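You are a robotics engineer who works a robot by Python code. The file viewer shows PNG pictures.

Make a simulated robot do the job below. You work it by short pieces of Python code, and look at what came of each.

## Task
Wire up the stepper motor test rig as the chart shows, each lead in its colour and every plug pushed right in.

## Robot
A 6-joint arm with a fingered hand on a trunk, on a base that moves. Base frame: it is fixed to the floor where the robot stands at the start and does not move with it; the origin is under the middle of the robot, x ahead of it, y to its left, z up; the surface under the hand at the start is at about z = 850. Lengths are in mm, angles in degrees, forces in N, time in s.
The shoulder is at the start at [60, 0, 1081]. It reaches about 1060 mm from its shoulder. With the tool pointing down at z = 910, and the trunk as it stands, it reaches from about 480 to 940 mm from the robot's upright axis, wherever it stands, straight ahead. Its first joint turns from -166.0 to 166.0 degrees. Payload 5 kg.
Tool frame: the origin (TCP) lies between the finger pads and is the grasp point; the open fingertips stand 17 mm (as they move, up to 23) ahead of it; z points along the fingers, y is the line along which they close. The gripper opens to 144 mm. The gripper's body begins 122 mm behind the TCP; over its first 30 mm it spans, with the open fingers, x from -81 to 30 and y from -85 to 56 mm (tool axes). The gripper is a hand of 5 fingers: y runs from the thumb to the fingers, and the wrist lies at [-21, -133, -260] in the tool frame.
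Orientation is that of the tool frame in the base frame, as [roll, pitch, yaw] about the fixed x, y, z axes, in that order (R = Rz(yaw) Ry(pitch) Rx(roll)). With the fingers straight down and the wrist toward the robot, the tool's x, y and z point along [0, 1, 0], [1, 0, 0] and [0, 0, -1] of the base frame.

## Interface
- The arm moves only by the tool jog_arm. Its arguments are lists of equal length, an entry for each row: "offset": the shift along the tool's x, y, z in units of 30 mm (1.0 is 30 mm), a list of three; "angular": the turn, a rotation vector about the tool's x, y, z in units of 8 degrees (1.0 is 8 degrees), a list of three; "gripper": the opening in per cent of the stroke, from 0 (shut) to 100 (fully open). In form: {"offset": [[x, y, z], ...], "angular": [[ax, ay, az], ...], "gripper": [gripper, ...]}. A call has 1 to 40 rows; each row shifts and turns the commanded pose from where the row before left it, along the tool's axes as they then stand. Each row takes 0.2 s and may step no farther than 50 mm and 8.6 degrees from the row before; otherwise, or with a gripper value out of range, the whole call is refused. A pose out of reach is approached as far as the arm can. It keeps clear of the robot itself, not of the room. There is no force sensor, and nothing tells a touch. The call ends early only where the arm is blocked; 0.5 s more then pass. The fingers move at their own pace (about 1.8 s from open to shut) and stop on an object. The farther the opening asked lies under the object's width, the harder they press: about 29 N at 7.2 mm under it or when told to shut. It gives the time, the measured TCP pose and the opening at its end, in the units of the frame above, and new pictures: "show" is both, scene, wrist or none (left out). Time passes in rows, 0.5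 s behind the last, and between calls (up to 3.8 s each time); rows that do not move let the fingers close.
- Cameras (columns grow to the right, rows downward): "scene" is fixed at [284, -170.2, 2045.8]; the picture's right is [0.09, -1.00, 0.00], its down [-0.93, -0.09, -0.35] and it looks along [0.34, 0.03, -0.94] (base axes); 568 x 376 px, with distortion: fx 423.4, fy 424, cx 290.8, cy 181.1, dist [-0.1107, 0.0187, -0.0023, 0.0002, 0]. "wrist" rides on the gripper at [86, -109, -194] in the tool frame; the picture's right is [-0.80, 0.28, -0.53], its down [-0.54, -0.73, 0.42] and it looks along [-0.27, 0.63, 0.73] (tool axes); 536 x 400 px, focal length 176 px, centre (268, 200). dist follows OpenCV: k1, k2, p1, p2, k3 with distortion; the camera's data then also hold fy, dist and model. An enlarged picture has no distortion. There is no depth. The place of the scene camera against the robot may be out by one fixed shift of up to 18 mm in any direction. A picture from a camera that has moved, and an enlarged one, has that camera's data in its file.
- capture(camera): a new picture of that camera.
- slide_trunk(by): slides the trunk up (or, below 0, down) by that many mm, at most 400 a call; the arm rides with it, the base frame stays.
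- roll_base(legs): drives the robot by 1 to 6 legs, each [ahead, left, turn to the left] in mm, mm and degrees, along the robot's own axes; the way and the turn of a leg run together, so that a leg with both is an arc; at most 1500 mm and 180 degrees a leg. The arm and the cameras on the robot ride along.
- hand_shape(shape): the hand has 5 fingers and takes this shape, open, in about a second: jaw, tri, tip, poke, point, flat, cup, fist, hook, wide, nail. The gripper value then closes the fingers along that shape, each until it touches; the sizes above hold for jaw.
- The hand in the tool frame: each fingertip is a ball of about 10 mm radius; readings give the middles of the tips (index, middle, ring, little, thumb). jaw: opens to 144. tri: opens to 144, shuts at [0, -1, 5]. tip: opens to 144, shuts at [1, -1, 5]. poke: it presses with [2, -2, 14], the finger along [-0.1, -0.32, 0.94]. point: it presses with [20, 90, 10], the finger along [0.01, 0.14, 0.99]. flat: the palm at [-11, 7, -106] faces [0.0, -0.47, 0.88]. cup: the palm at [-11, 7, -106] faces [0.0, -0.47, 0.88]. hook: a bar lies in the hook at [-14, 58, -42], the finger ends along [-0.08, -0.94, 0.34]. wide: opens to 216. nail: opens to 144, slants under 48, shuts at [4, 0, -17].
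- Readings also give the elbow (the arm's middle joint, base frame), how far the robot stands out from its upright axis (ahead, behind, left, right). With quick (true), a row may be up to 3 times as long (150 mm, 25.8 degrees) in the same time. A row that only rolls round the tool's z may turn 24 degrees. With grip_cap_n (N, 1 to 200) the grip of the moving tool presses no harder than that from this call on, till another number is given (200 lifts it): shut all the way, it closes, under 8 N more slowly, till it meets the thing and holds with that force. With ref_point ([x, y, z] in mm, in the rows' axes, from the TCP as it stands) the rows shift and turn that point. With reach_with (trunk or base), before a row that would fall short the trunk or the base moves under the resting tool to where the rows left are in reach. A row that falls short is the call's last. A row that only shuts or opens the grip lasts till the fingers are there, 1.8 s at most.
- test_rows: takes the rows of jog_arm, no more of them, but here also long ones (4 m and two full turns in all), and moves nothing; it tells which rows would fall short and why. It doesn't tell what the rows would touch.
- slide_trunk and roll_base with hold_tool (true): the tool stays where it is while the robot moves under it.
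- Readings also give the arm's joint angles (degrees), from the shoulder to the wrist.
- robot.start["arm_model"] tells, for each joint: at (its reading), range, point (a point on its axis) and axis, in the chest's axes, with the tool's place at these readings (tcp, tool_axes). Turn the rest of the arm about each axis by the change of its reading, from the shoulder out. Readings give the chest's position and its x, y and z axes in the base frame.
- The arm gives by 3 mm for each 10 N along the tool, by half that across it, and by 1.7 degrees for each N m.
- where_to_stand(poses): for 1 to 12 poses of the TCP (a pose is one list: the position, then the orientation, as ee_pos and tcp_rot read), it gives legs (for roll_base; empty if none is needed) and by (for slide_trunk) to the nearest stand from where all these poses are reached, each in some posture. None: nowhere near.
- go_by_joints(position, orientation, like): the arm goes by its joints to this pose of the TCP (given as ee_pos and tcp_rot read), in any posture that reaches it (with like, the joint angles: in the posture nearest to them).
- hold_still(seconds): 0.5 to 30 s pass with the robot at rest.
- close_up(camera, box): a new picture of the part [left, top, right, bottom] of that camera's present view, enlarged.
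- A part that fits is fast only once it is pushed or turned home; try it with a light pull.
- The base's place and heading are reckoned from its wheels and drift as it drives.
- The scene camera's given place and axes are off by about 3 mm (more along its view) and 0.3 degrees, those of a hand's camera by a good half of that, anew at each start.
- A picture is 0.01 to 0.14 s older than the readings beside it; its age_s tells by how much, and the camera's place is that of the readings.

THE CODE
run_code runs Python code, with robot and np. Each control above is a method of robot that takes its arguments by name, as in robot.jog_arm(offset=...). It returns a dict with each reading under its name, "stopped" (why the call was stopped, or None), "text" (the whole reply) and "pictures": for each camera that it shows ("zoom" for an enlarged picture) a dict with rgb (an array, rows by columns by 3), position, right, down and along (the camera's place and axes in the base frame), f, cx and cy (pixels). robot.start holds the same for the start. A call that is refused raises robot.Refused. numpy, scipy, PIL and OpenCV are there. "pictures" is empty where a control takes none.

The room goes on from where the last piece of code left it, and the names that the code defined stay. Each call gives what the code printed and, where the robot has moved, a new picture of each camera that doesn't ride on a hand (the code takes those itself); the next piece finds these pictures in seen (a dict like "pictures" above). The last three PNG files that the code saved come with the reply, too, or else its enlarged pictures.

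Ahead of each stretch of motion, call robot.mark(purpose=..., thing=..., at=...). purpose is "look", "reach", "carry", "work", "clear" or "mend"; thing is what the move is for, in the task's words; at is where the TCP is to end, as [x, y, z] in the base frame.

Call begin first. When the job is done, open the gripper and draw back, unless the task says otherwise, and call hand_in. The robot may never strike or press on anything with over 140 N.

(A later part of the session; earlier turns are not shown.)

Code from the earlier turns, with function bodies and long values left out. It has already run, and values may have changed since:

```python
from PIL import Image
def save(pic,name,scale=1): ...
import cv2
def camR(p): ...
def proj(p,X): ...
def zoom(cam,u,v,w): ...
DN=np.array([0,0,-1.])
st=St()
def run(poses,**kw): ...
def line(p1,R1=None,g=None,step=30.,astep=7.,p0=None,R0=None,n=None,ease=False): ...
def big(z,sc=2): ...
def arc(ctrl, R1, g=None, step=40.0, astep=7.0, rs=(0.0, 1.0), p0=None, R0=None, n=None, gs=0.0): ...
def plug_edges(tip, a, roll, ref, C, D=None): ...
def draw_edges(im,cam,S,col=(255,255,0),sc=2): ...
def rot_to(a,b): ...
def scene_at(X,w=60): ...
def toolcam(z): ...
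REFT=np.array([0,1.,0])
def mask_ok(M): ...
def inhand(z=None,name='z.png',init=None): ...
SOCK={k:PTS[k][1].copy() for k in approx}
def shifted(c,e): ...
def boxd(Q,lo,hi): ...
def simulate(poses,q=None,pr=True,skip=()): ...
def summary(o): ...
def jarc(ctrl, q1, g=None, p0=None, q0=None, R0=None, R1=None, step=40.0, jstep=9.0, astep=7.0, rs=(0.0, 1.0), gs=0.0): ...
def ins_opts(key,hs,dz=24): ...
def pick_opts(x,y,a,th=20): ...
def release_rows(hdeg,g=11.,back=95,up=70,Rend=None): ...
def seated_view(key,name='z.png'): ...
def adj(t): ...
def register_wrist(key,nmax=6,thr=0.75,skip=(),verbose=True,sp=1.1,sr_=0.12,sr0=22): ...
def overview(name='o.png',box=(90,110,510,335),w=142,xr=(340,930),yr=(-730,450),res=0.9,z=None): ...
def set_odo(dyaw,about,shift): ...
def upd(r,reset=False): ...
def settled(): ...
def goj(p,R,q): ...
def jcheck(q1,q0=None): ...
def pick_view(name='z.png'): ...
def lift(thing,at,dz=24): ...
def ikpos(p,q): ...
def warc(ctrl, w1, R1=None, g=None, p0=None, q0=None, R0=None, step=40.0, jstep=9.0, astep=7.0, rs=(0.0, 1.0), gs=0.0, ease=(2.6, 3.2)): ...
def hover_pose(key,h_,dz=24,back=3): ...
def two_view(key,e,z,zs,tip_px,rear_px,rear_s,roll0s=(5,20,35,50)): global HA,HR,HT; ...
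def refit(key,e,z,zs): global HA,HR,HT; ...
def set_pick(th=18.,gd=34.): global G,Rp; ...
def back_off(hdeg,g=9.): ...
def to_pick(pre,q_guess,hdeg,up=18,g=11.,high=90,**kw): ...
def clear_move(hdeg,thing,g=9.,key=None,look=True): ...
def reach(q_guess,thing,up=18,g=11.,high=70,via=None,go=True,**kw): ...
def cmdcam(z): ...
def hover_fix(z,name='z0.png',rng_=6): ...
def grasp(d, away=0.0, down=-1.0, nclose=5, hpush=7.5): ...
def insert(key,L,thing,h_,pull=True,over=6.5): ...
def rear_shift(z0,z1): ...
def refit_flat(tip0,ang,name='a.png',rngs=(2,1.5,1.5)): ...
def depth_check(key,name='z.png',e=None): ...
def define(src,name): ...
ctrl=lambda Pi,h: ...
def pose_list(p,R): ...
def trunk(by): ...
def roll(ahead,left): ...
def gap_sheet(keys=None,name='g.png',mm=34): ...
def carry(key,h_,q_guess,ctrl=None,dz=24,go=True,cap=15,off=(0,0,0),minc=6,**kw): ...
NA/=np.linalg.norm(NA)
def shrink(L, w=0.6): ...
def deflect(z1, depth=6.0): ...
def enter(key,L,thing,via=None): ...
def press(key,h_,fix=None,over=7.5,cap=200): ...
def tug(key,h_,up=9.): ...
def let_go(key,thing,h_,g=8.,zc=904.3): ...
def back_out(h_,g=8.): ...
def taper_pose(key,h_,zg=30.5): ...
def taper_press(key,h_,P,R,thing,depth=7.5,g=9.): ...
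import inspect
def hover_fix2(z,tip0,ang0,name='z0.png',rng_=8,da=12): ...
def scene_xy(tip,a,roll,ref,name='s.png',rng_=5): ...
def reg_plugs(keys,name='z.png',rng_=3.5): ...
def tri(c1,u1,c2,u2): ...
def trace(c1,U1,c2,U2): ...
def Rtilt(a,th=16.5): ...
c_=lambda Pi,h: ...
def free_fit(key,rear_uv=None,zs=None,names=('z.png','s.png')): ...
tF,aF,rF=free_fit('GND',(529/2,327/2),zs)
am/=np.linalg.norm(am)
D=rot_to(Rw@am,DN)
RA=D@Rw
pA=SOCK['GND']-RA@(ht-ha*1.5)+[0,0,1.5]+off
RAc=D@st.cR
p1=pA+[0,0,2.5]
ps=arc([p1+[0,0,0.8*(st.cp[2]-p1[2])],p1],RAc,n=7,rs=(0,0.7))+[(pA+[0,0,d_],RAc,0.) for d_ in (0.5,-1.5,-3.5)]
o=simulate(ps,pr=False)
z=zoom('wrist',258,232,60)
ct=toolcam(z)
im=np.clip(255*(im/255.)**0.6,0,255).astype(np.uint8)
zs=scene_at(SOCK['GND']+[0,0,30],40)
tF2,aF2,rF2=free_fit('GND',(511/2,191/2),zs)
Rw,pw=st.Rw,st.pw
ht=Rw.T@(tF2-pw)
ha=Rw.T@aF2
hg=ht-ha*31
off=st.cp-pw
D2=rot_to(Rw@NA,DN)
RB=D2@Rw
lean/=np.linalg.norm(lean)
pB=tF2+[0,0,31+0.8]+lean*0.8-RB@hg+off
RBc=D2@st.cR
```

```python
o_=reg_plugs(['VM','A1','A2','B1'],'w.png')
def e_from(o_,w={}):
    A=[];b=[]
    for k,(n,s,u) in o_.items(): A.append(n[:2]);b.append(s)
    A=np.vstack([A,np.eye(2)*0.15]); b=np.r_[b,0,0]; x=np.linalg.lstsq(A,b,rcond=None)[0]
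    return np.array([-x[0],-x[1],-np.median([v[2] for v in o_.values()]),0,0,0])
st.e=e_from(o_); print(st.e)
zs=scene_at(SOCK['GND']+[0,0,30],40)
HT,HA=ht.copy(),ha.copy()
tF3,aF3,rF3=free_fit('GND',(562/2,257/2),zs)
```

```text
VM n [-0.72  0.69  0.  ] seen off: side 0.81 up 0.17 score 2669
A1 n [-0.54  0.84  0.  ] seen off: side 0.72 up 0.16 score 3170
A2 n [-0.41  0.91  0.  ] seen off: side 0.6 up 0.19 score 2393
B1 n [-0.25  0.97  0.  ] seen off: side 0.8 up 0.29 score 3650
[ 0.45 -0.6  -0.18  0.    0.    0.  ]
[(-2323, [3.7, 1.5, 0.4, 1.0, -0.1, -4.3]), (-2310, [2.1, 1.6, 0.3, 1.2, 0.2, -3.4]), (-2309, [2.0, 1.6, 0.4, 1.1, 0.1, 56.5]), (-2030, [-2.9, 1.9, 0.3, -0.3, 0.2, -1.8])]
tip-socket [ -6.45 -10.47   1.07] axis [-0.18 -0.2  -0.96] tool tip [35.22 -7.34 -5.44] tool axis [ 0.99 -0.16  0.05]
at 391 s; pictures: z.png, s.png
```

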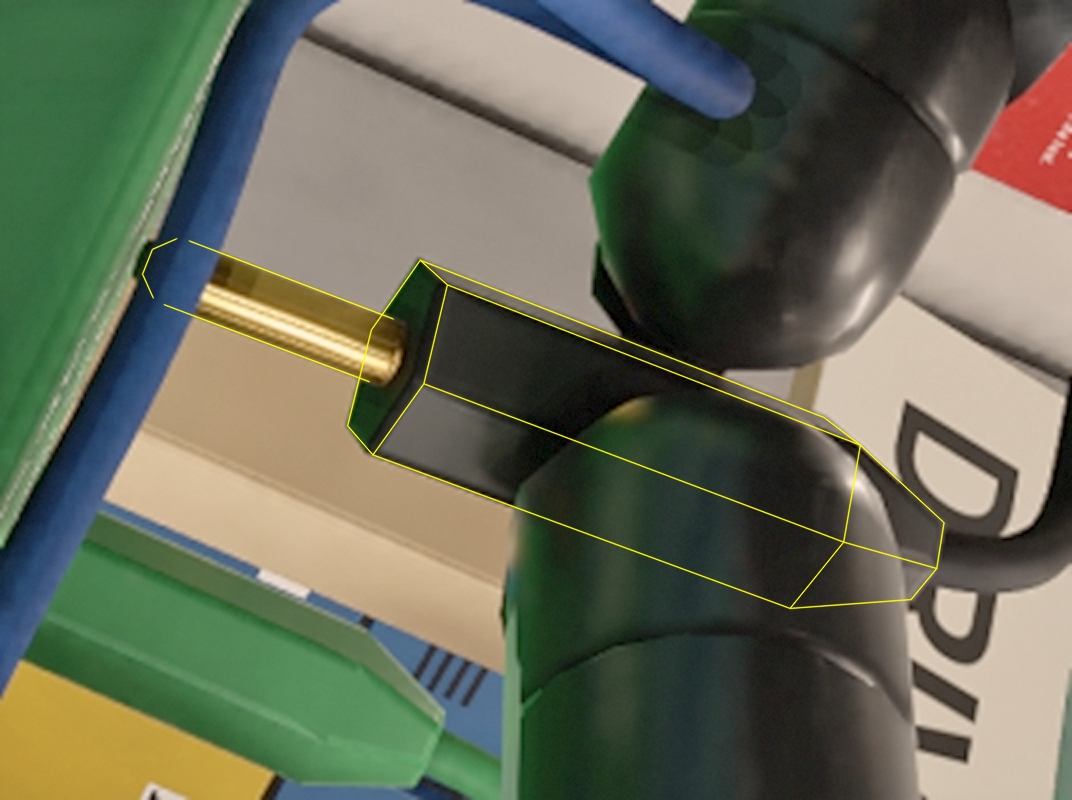

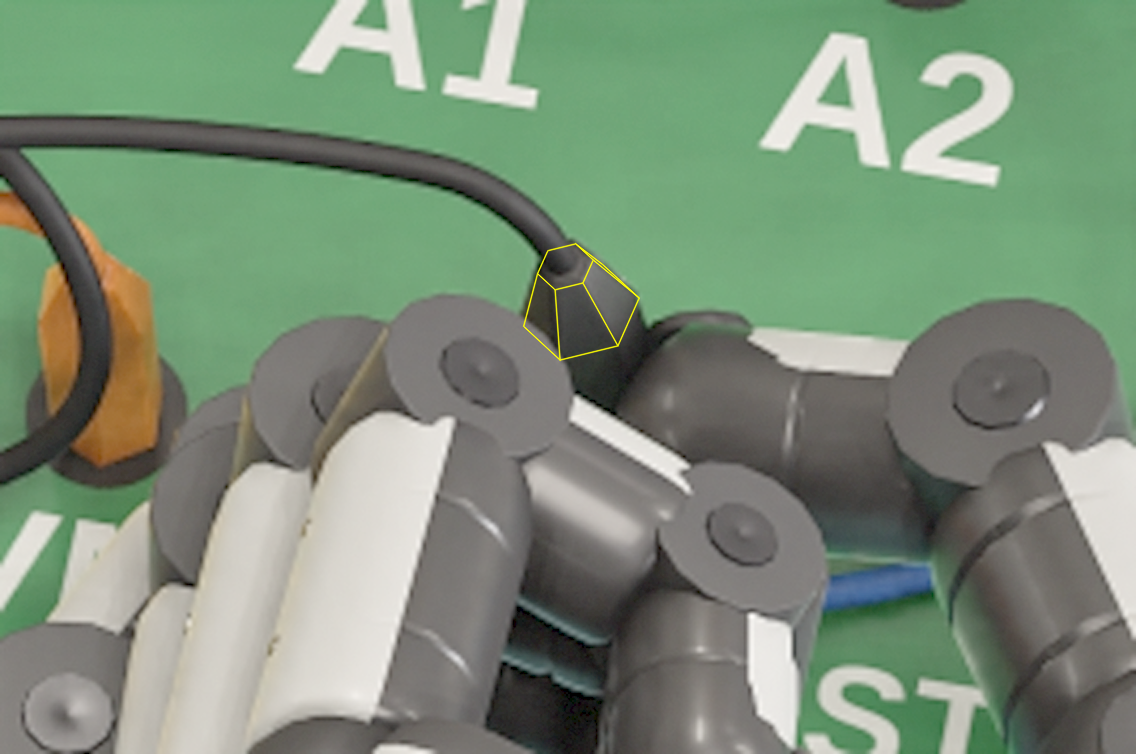

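```python
dlt=SOCK['GND']-(tF3+aF3*0-[0.3,0.2,0]); p0=st.cp.copy(); p1=p0+[dlt[0]-0.4,dlt[1]-0.4,3.6]
robot.mark(purpose='mend',thing='second black plug',at=p1.tolist())
run([(p0+[0,0,2.5],st.cR,0.)]+[(p0+(p1-p0)*[t,t,1],st.cR,0.) for t in (.2,.6,.9,1)],grip_cap_n=8); settled()
o_=reg_plugs(['VM','A1','A2','B1'],'w.png'); st.e=e_from(o_); print(st.e)
Rw,pw=st.Rw,st.pw; HT=Rw.T@(tF3-pw); HA=Rw.T@aF3
zs=scene_at(SOCK['GND']+[0,0,30],40); cs=adj(zs); print(proj(cs,tF3+(p1-p0)-[0,0,1.5]-aF3*52.5)*2)
im=big(zs,2); im=np.clip(255*(im/255.)**0.5,0,255).astype(np.uint8); Image.fromarray(cv2.resize(im[50:350,300:700],None,fx=2.5,fy=2.5,interpolation=cv2.INTER_CUBIC)).save('s.png')
save(zoom('wrist',256,232,50),'z.png',2)
```

```text
t 392.0 stop None pos [786.35 -77.47 937.1 ] err [-0.82 -0.79  1.98] rot err [-0.21  0.02 -0.09] w 0.4 tips [5.0, 11.1, -14.6] [1.1, -13.8, -16.9] q [ 21.3  51.9  79.3 -63.3 -78.3  -8.9] chest 1081.0
settled [785.93 -76.98 936.68] err [-1.25 -0.3   1.56] rot err [-0.23 -0.06  0.15]
VM n [-0.71  0.7   0.  ] seen off: side 1.67 up -1.73 score 3039
A1 n [-0.52  0.85  0.  ] seen off: side 1.38 up 1.04 score 3112
A2 n [-0.39  0.92  0.  ] seen off: side 1.08 up -1.49 score 2329
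B1 n [-0.21  0.98  0.  ] seen off: side 1.18 up -1.46 score 3605
[ 1.4  -0.78  1.47  0.    0.    0.  ]
[468.11 188.47]
at 392 s; pictures: scene, s.png, z.png
```

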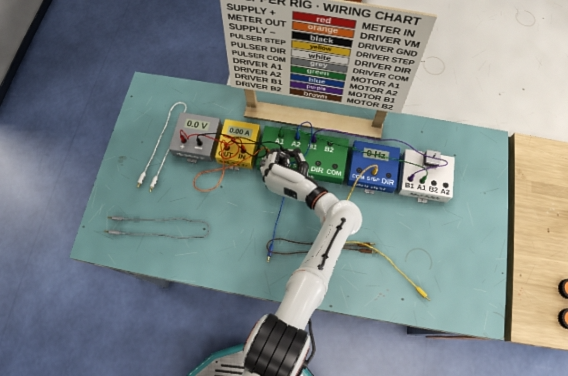

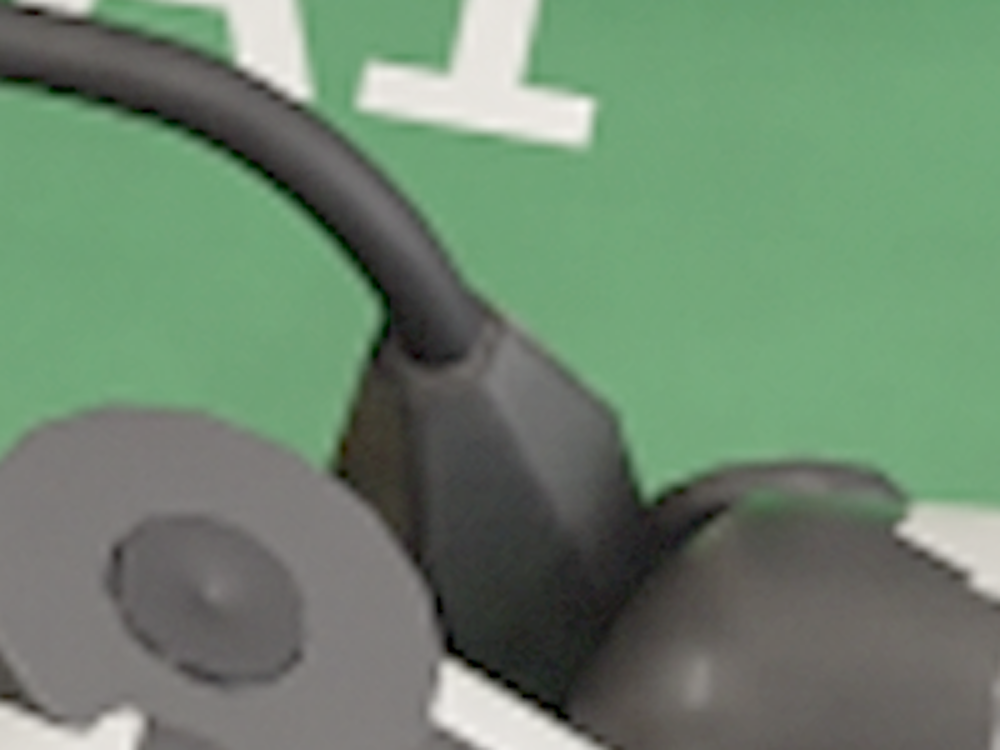

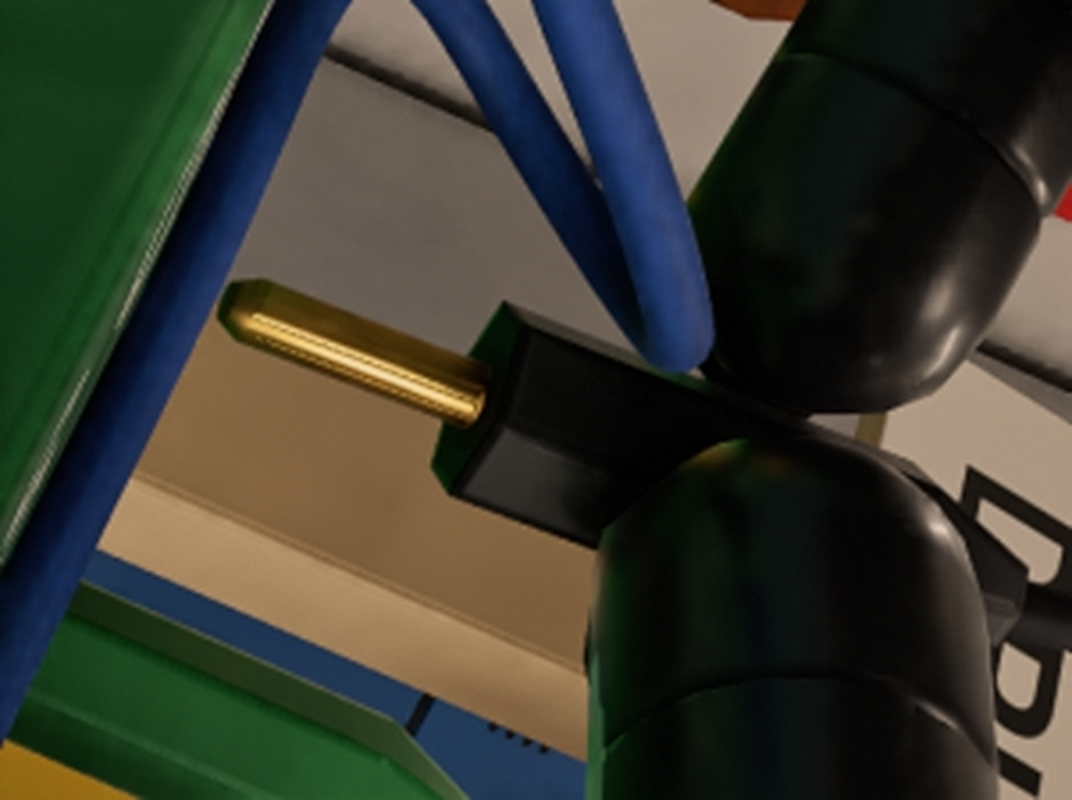

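```python
tF4,aF4,rF4=free_fit('GND',((300+437/2.5)/2,(50+333/2.5)/2),zs)
x=scene_xy(tF4,aF4,rF4,st.Rw@REFT,rng_=2)
```

```text
[(-2747, [4.0, -0.1, 0.0, 1.5, 0.3, -5.6]), (-2735, [0.6, -0.2, 0.0, 0.0, 0.0, 53.4]), (-2735, [0.6, -0.2, 0.1, -0.0, 0.0, 53.4]), (-2733, [0.7, -0.2, 0.0, 0.2, 0.0, -6.6])]
tip-socket [2.3  1.42 3.85] axis [-0.13 -0.16 -0.98] tool tip [35.01 -5.7  -2.22] tool axis [ 0.99 -0.13  0.11]
scene shift (np.float64(0.5), np.float64(0.25)) 390 120
at 392 s; pictures: z.png, s.png
```

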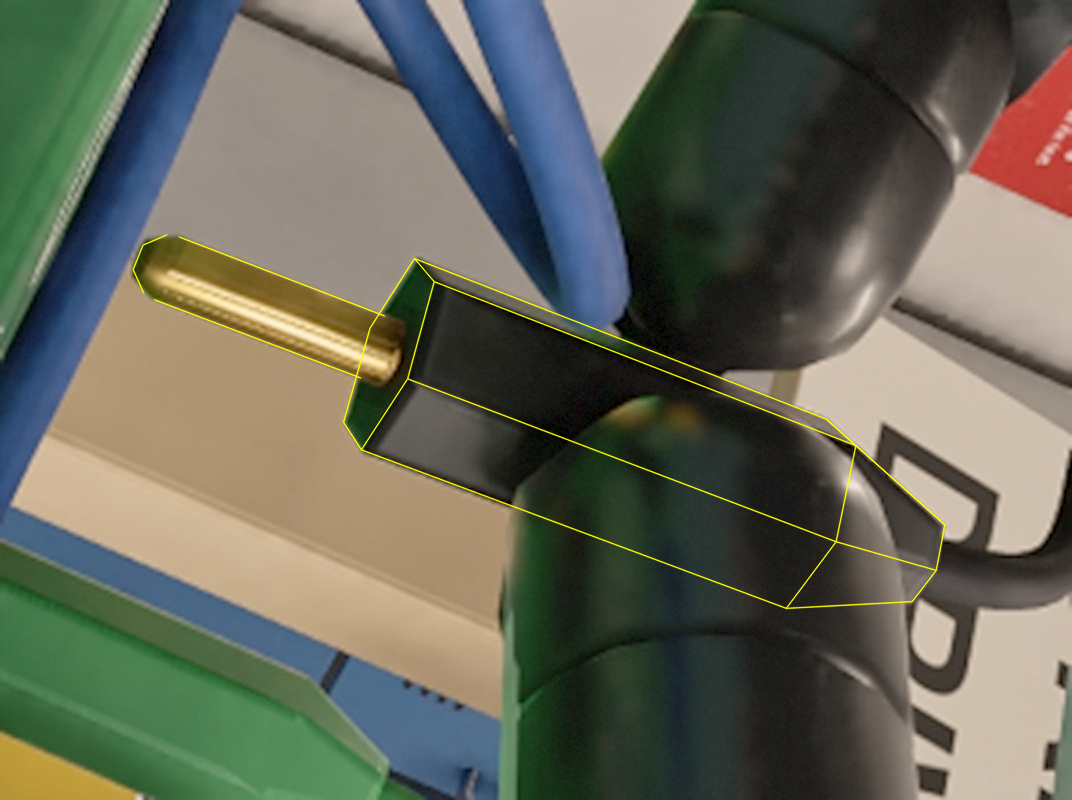

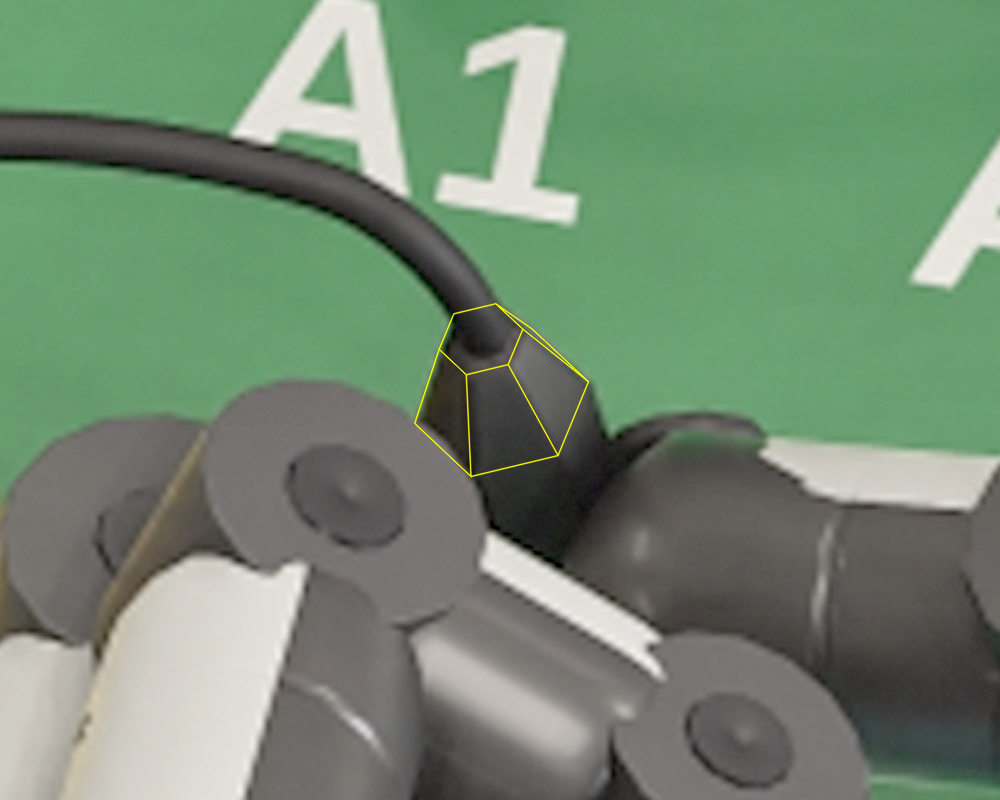

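```python
rv=np.array([0.82,0.57,0]); p0=st.cp.copy()
robot.mark(purpose='work',thing='second black plug',at=(p0+[-5.7,-6,-20]).tolist())
run([(p0+rv*r_+[0,0,z_],st.cR,0.) for r_,z_ in ((0.5,-2),(0.5,-4.3),(0,-5.4),(-1.2,-5.8),(-2.5,-6.3),(-3.8,-7.0),(-4.5,-7.5))],grip_cap_n=8); settled()
o_=reg_plugs(['VM','A1','A2','B1'],'w.png'); st.e=e_from(o_); print(st.e)
HT=st.Rw.T@(tF4-st.pw); HA=st.Rw.T@aF4
zs=scene_at(SOCK['GND']+[0,0,30],40); cs=adj(zs)
im=big(zs,2); im=np.clip(255*(im/255.)**0.5,0,255).astype(np.uint8); Image.fromarray(cv2.resize(im[100:400,350:750],None,fx=2.5,fy=2.5,interpolation=cv2.INTER_CUBIC)).save('s.png')
save(zoom('wrist',256,232,50),'z.png',2)
```

```text
t 393.8 stop None pos [783.26 -78.88 931.3 ] err [-0.22  0.37  3.68] rot err [-0.19 -0.08 -0.09] w 0.2 tips [4.9, 10.7, -13.2] [1.1, -13.8, -16.9] q [ 21.5  52.3  79.8 -62.9 -78.7  -9.8] chest 1081.0
settled [782.65 -78.78 930.11] err [-0.83  0.46  2.49] rot err [-0.25 -0.11  0.21]
VM n [-0.71  0.7   0.  ] seen off: side 1.46 up -1.84 score 2406
A1 n [-0.52  0.85  0.  ] seen off: side 1.15 up -1.06 score 3335
A2 n [-0.39  0.92  0.  ] seen off: side 0.97 up -1.0 score 2870
B1 n [-0.22  0.98  0.  ] seen off: side 1.05 up -0.92 score 4169
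[ 1.18 -0.7   1.03  0.    0.    0.  ]
at 394 s; pictures: scene, s.png, z.png
```

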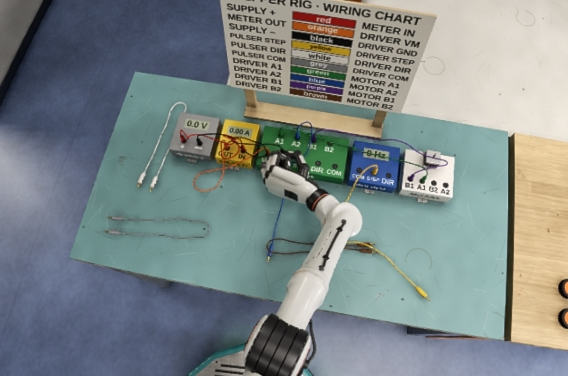

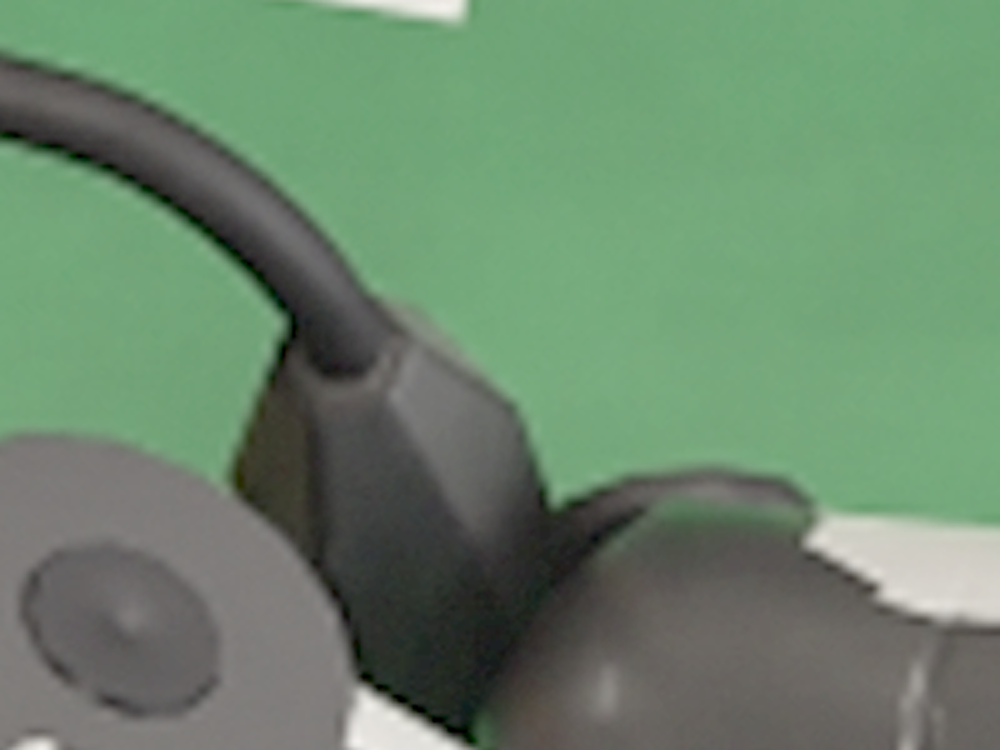

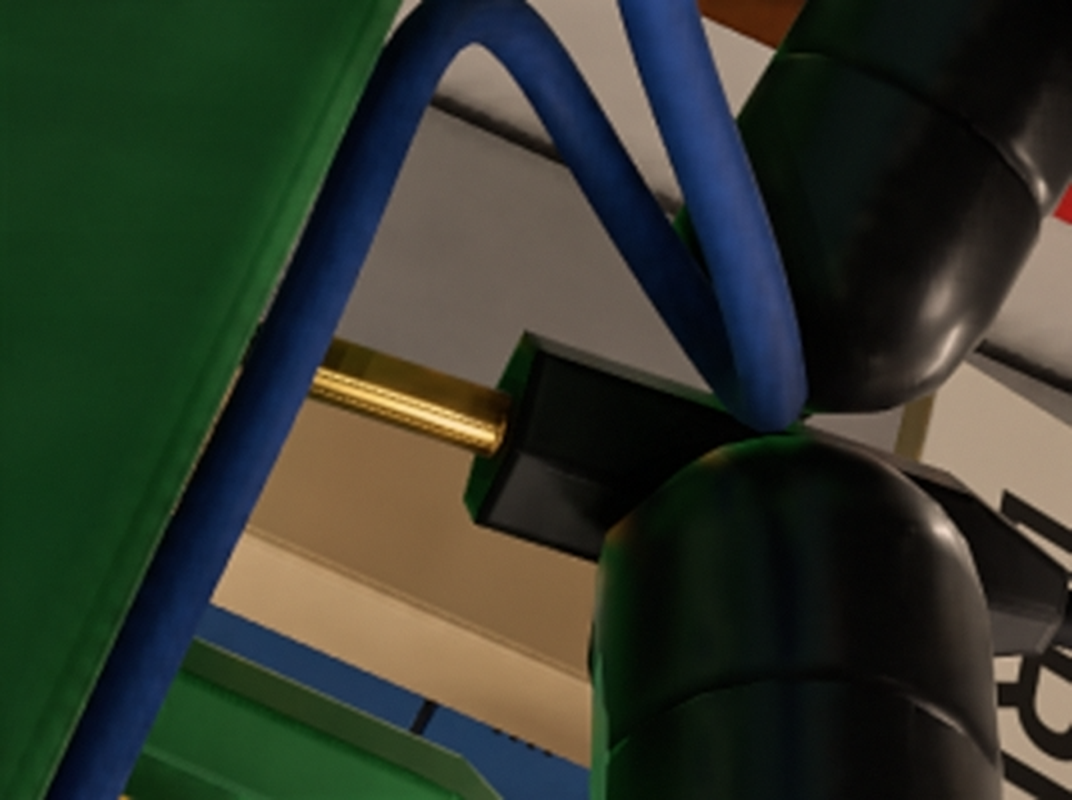

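```python
tF5,aF5,rF5=free_fit('GND',((350+342/2.5)/2,(100+350/2.5)/2),zs)
x=scene_xy(tF5,aF5,rF5,st.Rw@REFT,rng_=2); print(tF5-aF5*53-SOCK['GND'], st.pw-st.cp)
z=zoom('wrist',246,230,24); im=big(z); Image.fromarray(np.clip(255*(im/255.)**0.55,0,255).astype(np.uint8)).save('w.png')
```

```text
[(-2864, [1.4, 2.6, 0.5, -0.6, -2.5, 55.3]), (-2849, [1.6, 2.6, 0.5, -0.2, -2.5, 55.3]), (-2839, [1.3, 2.5, 0.5, -0.8, -2.5, 55.3]), (-2090, [1.3, 1.9, 0.7, -0.5, -2.6, 13.6])]
tip-socket [ 0.48 -1.22 -0.74] axis [-0.08 -0.18 -0.98] tool tip [32.37 -6.87 -1.51] tool axis [ 0.98 -0.16  0.15]
scene shift (np.float64(1.0), np.float64(0.25)) 367 122
[ 4.57  8.52 51.2 ] [ 0.44 -0.23  3.57]
at 394 s; pictures: z.png, s.png, w.png
```

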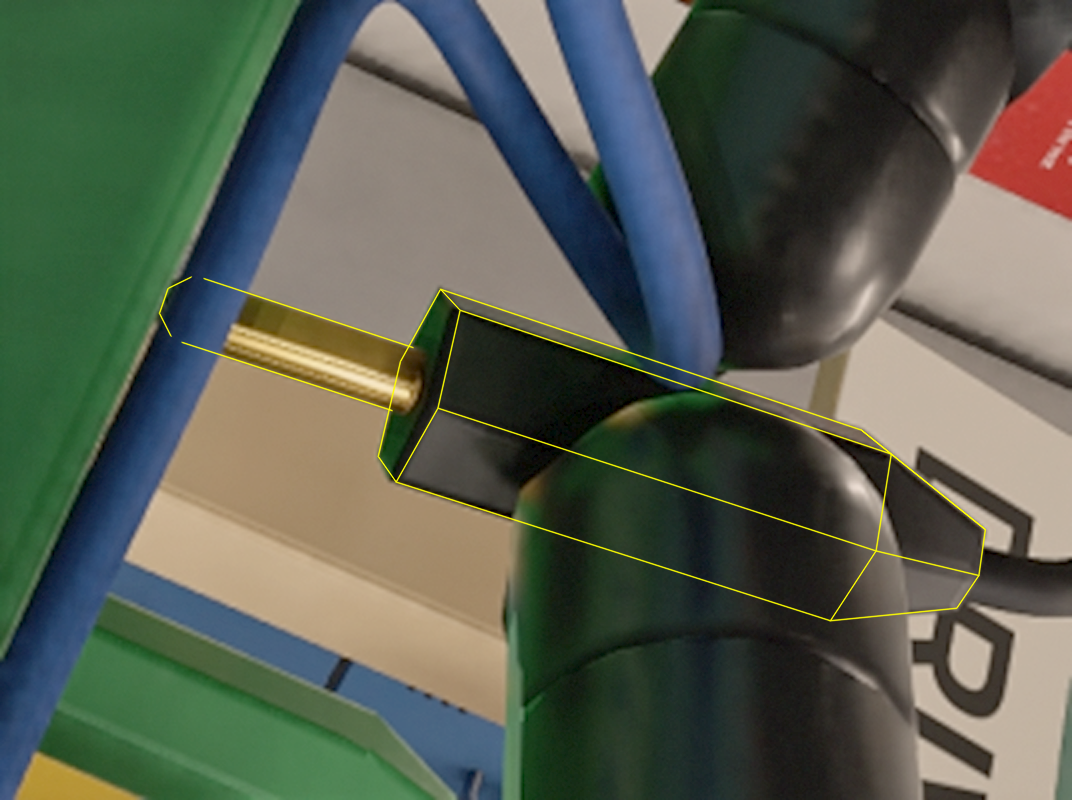

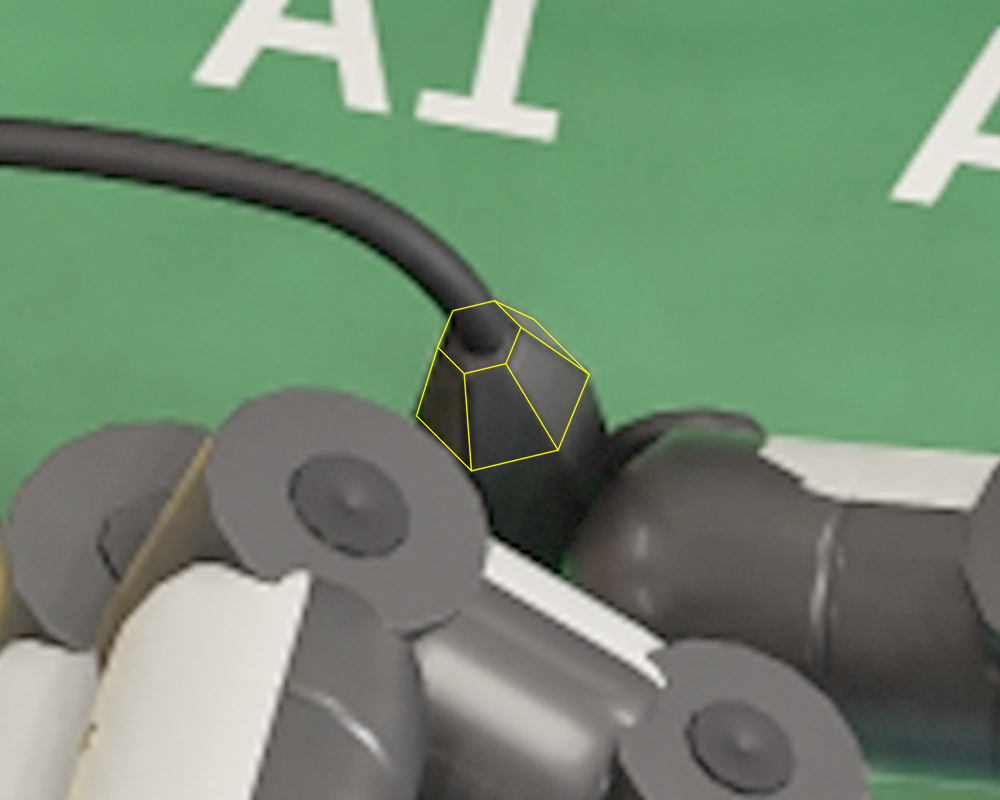

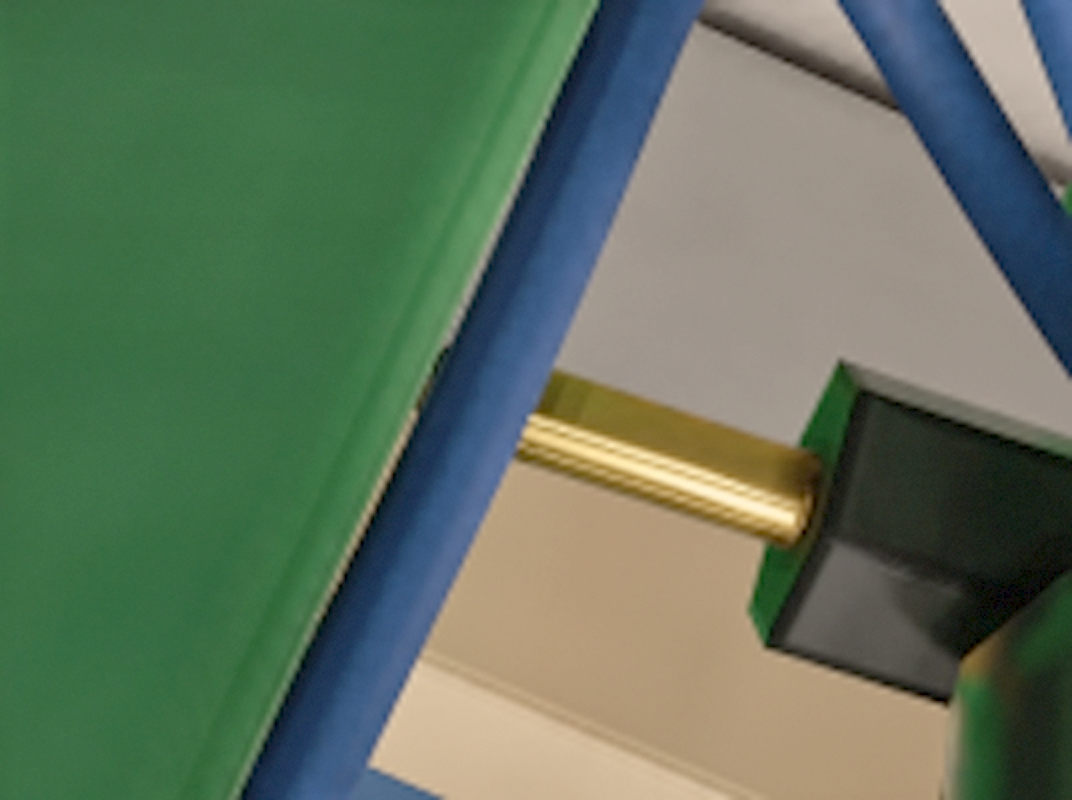

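```python
lv=np.array([-0.57,0.82,0]); p0=st.cp.copy()
run([(p0+lv*l_+rv*r_+[0,0,z_],st.cR,0.) for l_,r_,z_ in ((0,0,0.3),(0.7,-0.2,0.3),(1.5,-0.5,0),(1.7,-0.8,-0.8),(1.5,-1.2,-1.6))],grip_cap_n=16); settled()
def look_tip(key,t,a,lm=('VM','A1','A2','B1')):
    global HT,HA
    o_=reg_plugs(list(lm),'w.png'); st.e=e_from(o_); print(st.e)
    HT=st.Rw.T@(t-st.pw); HA=st.Rw.T@a
    w=robot.capture(camera='wrist')['pictures']['wrist']; cw=shifted(adj(w),st.e); ct=toolcam(w); Rw=camR(cw).T@camR(ct); pw=cw['position']-Rw@ct['position']
    t0,a0=pw+Rw@HT,Rw@HA; x=scene_xy(t0,a0,rF5,Rw@REFT,rng_=3); zs=scene_at(SOCK[key]+[0,0,30],40)
    uv=proj(adj(zs),t0-a0*52.5+[x[0],x[1],0])
    r=free_fit(key,uv,zs); d_=r[0]-SOCK[key]; print('along',round(d_@rv,2),'lateral',round(d_@lv,2),'true-cmd',st.pw-st.cp); return r
tF6,aF6,rF6=look_tip('GND',tF5,aF5)
```

```text
t 395.4 stop None pos [781.86 -79.59 930.7 ] err [ 0.22 -0.88  4.68] rot err [-0.35 -0.21  0.03] w 0.1 tips [5.7, 11.2, -14.0] [1.1, -13.8, -16.9] q [ 21.6  52.2  80.1 -62.8 -78.7 -10.1] chest 1081.1
settled [781.95 -79.86 930.74] err [ 0.3  -1.16  4.72] rot err [-0.33 -0.24  0.15]
VM n [-0.71  0.7   0.  ] seen off: side 0.06 up -0.75 score 2161
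A1 n [-0.52  0.85  0.  ] seen off: side -0.34 up 0.37 score 3343
A2 n [-0.39  0.92  0.  ] seen off: side -0.47 up 0.5 score 2940
B1 n [-0.22  0.98  0.  ] seen off: side -0.34 up 0.57 score 4087
[ 0.46  0.56 -0.44  0.    0.    0.  ]
scene shift (np.float64(1.25), np.float64(0.5)) 349 94
[(-2530, [0.6, 1.1, 0.0, 0.7, -0.4, 55.5]), (-2529, [0.6, 1.1, 0.0, 0.7, -0.4, -4.5]), (-2529, [0.6, 1.2, 0.0, 0.8, -0.4, 55.4]), (-2528, [0.5, 1.2, -0.0, 0.7, -0.4, 55.4])]
tip-socket [ 0.16 -0.88 -1.12] axis [-0.06 -0.19 -0.98] tool tip [31.58 -6.91 -0.44] tool axis [ 0.97 -0.17  0.17]
along -0.37 lateral -0.81 true-cmd [ 0.68 -0.59  4.32]
at 396 s; pictures: scene, z.png, s.png
```

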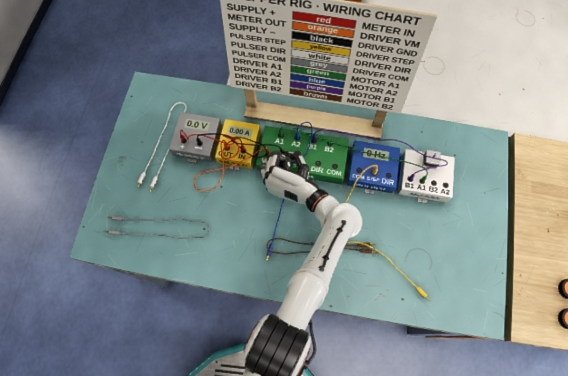

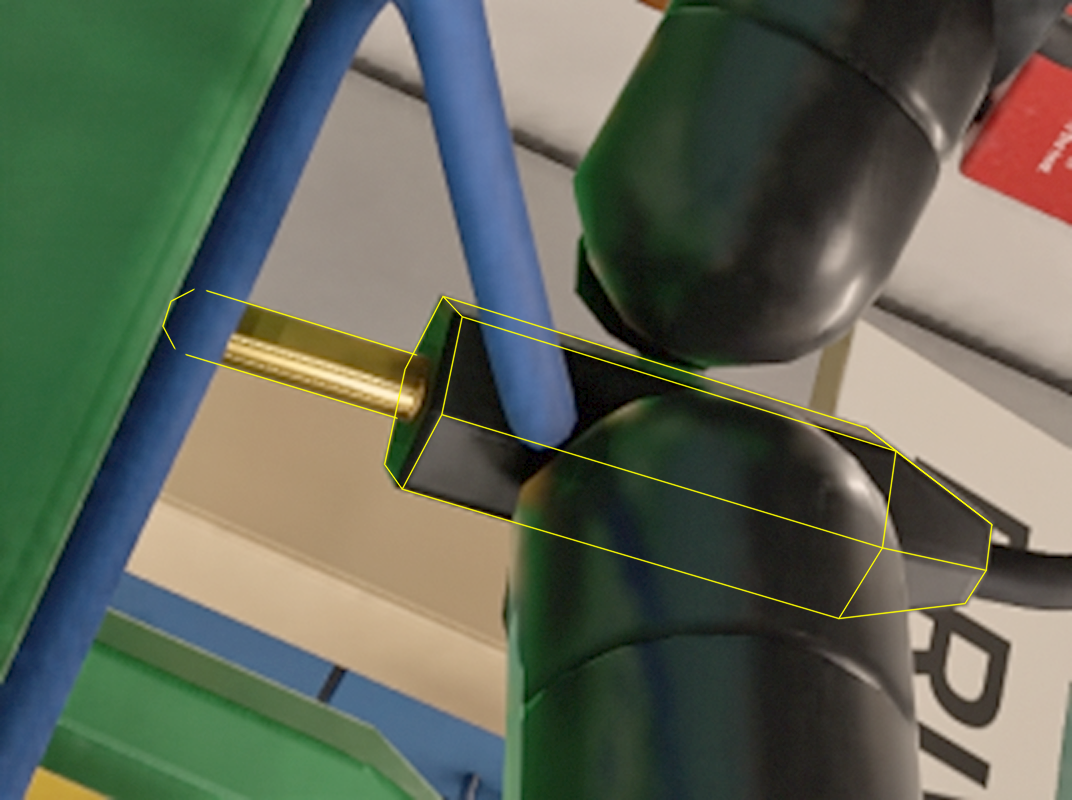

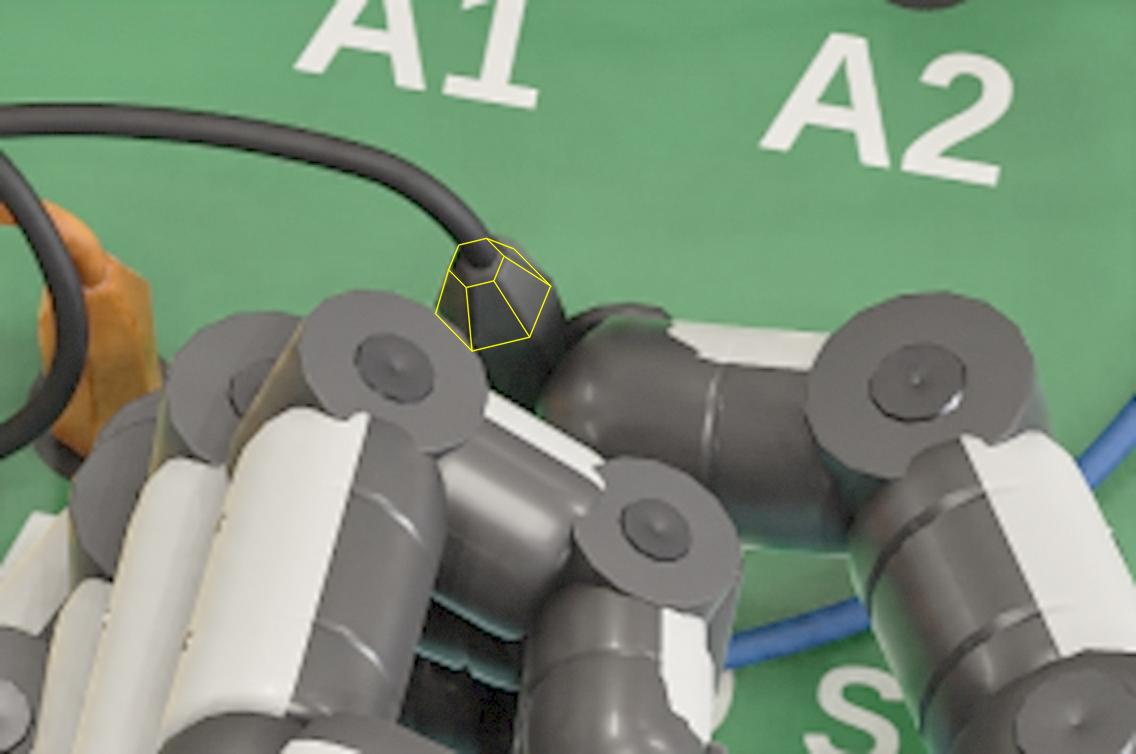

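```python
p0=st.cp.copy(); sh=aF6*[1,1,0]*29+[0.1,0.3,0]
run([(p0+sh*t+[0,0,z_],st.cR,0.) for t,z_ in ((.12,.2),(.35,.3),(.6,.2),(.85,-0.2),(1,-0.8),(1,-1.5))],grip_cap_n=12); settled()
tF7,aF7,rF7=look_tip('GND',tF6,aF6)
```

```text
t 396.9 stop None pos [780.37 -82.89 929.  ] err [0.24 1.16 4.48] rot err [-0.17 -0.07  0.11] w 0.1 tips [4.8, 10.8, -15.4] [2.2, -13.4, -16.8] q [ 22.   52.4  79.9 -63.  -79.2  -9.8] chest 1081.0
settled [779.98 -82.08 929.59] err [-0.16  1.97  5.06] rot err [-0.28 -0.13  0.24]
VM n [-0.71  0.7   0.  ] seen off: side 2.22 up -2.24 score 2014
A1 n [-0.53  0.85  0.  ] seen off: side 2.27 up 2.82 score 2879
A2 n [-0.39  0.92  0.  ] seen off: side 2.22 up 3.03 score 2626
B1 n [-0.23  0.97  0.  ] seen off: side 2.26 up 3.16 score 3653
[ 1.08 -2.01 -2.93  0.    0.    0.  ]
scene shift (np.float64(2.75), np.float64(-0.75)) 334 64
[(-1578, [-2.0, -2.6, 1.2, -0.3, -2.6, 54.6]), (-1578, [-2.0, -2.6, 1.2, -0.4, -2.6, 54.4]), (-1572, [-3.8, -2.5, 1.1, -1.2, -2.6, 54.1]), (-1570, [-8.5, -2.0, 1.0, -2.7, -2.6, -7.0])]
tip-socket [-2.21 -5.77 -2.13] axis [-0.11 -0.18 -0.98] tool tip [29.22 -6.89 -2.13] tool axis [ 0.98 -0.15  0.12]
along -5.1 lateral -3.47 true-cmd [ 0.88 -0.    2.08]
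at 398 s; pictures: scene, z.png, s.png
```

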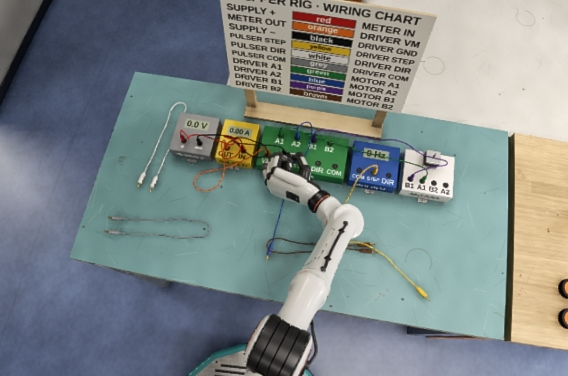

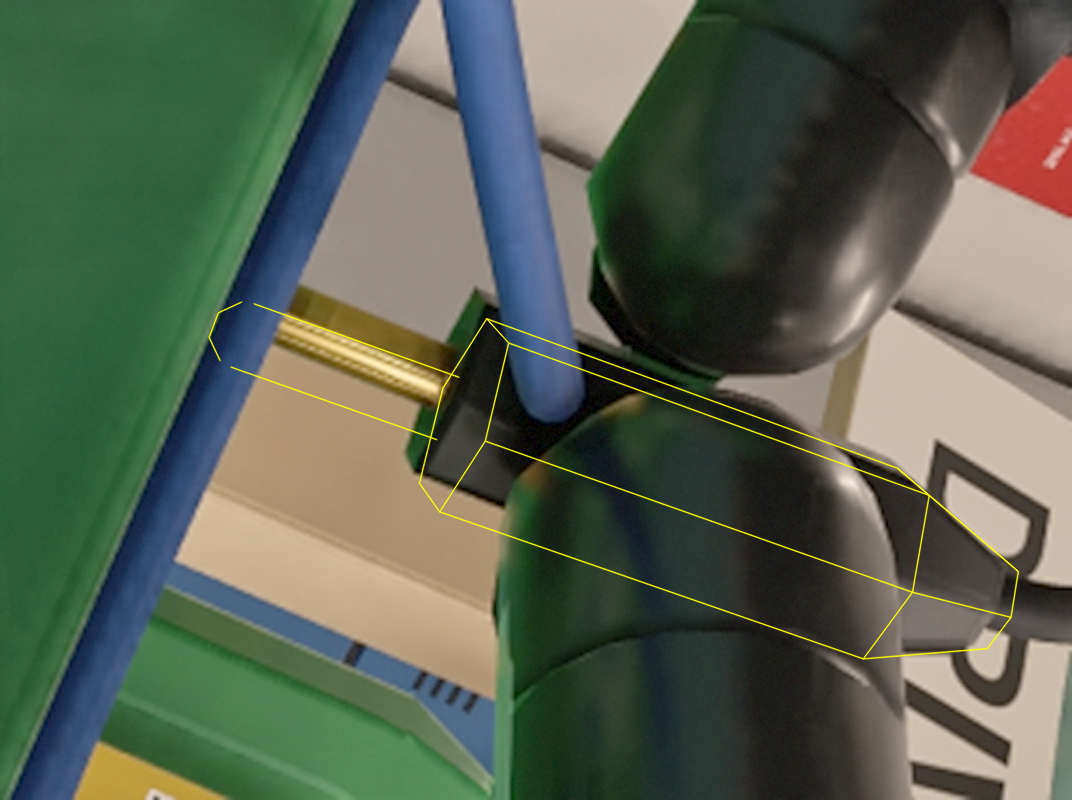

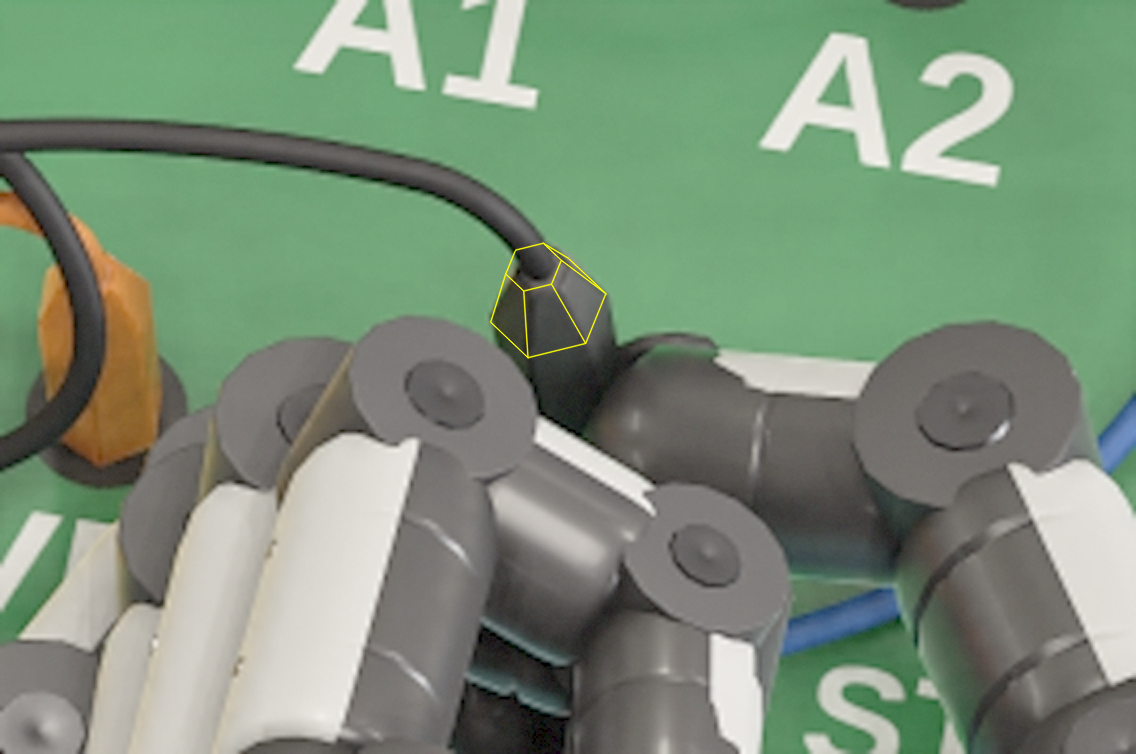

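```python
t0=SOCK['GND']+[0,-0.5,-2.5]; a0=np.array([-0.05,-0.05,-1.0]); a0/=np.linalg.norm(a0)
HT=st.Rw.T@(t0-st.pw); HA=st.Rw.T@a0; zs=scene_at(SOCK['GND']+[0,0,30],40)
src=inspect.getsource(free_fit).replace('for x0 in (-20,-12,-5)','for x0 in (-8,0,6)'); exec(src)
tF7,aF7,rF7=free_fit('GND',(540/2,268/2),zs); d_=tF7-SOCK['GND']; print(d_@rv,d_@lv)
```

```text
[(-2451, [-3.7, 1.4, -0.1, -0.5, 1.4, 54.9]), (-2201, [-8.2, 1.0, 0.1, -1.6, 0.2, 53.3]), (-2199, [-1.0, 0.9, 0.2, 0.5, 0.5, 55.2]), (-2157, [-5.4, 0.9, 0.1, -0.6, 0.3, 54.2])]
tip-socket [-1.7  -2.8  -3.75] axis [-0.09 -0.11 -0.99] tool tip [30.5  -4.05 -0.71] tool axis [ 0.98 -0.09  0.16]
-2.989172375764626 -1.32998525672118
at 398 s; pictures: z.png, s.png
```

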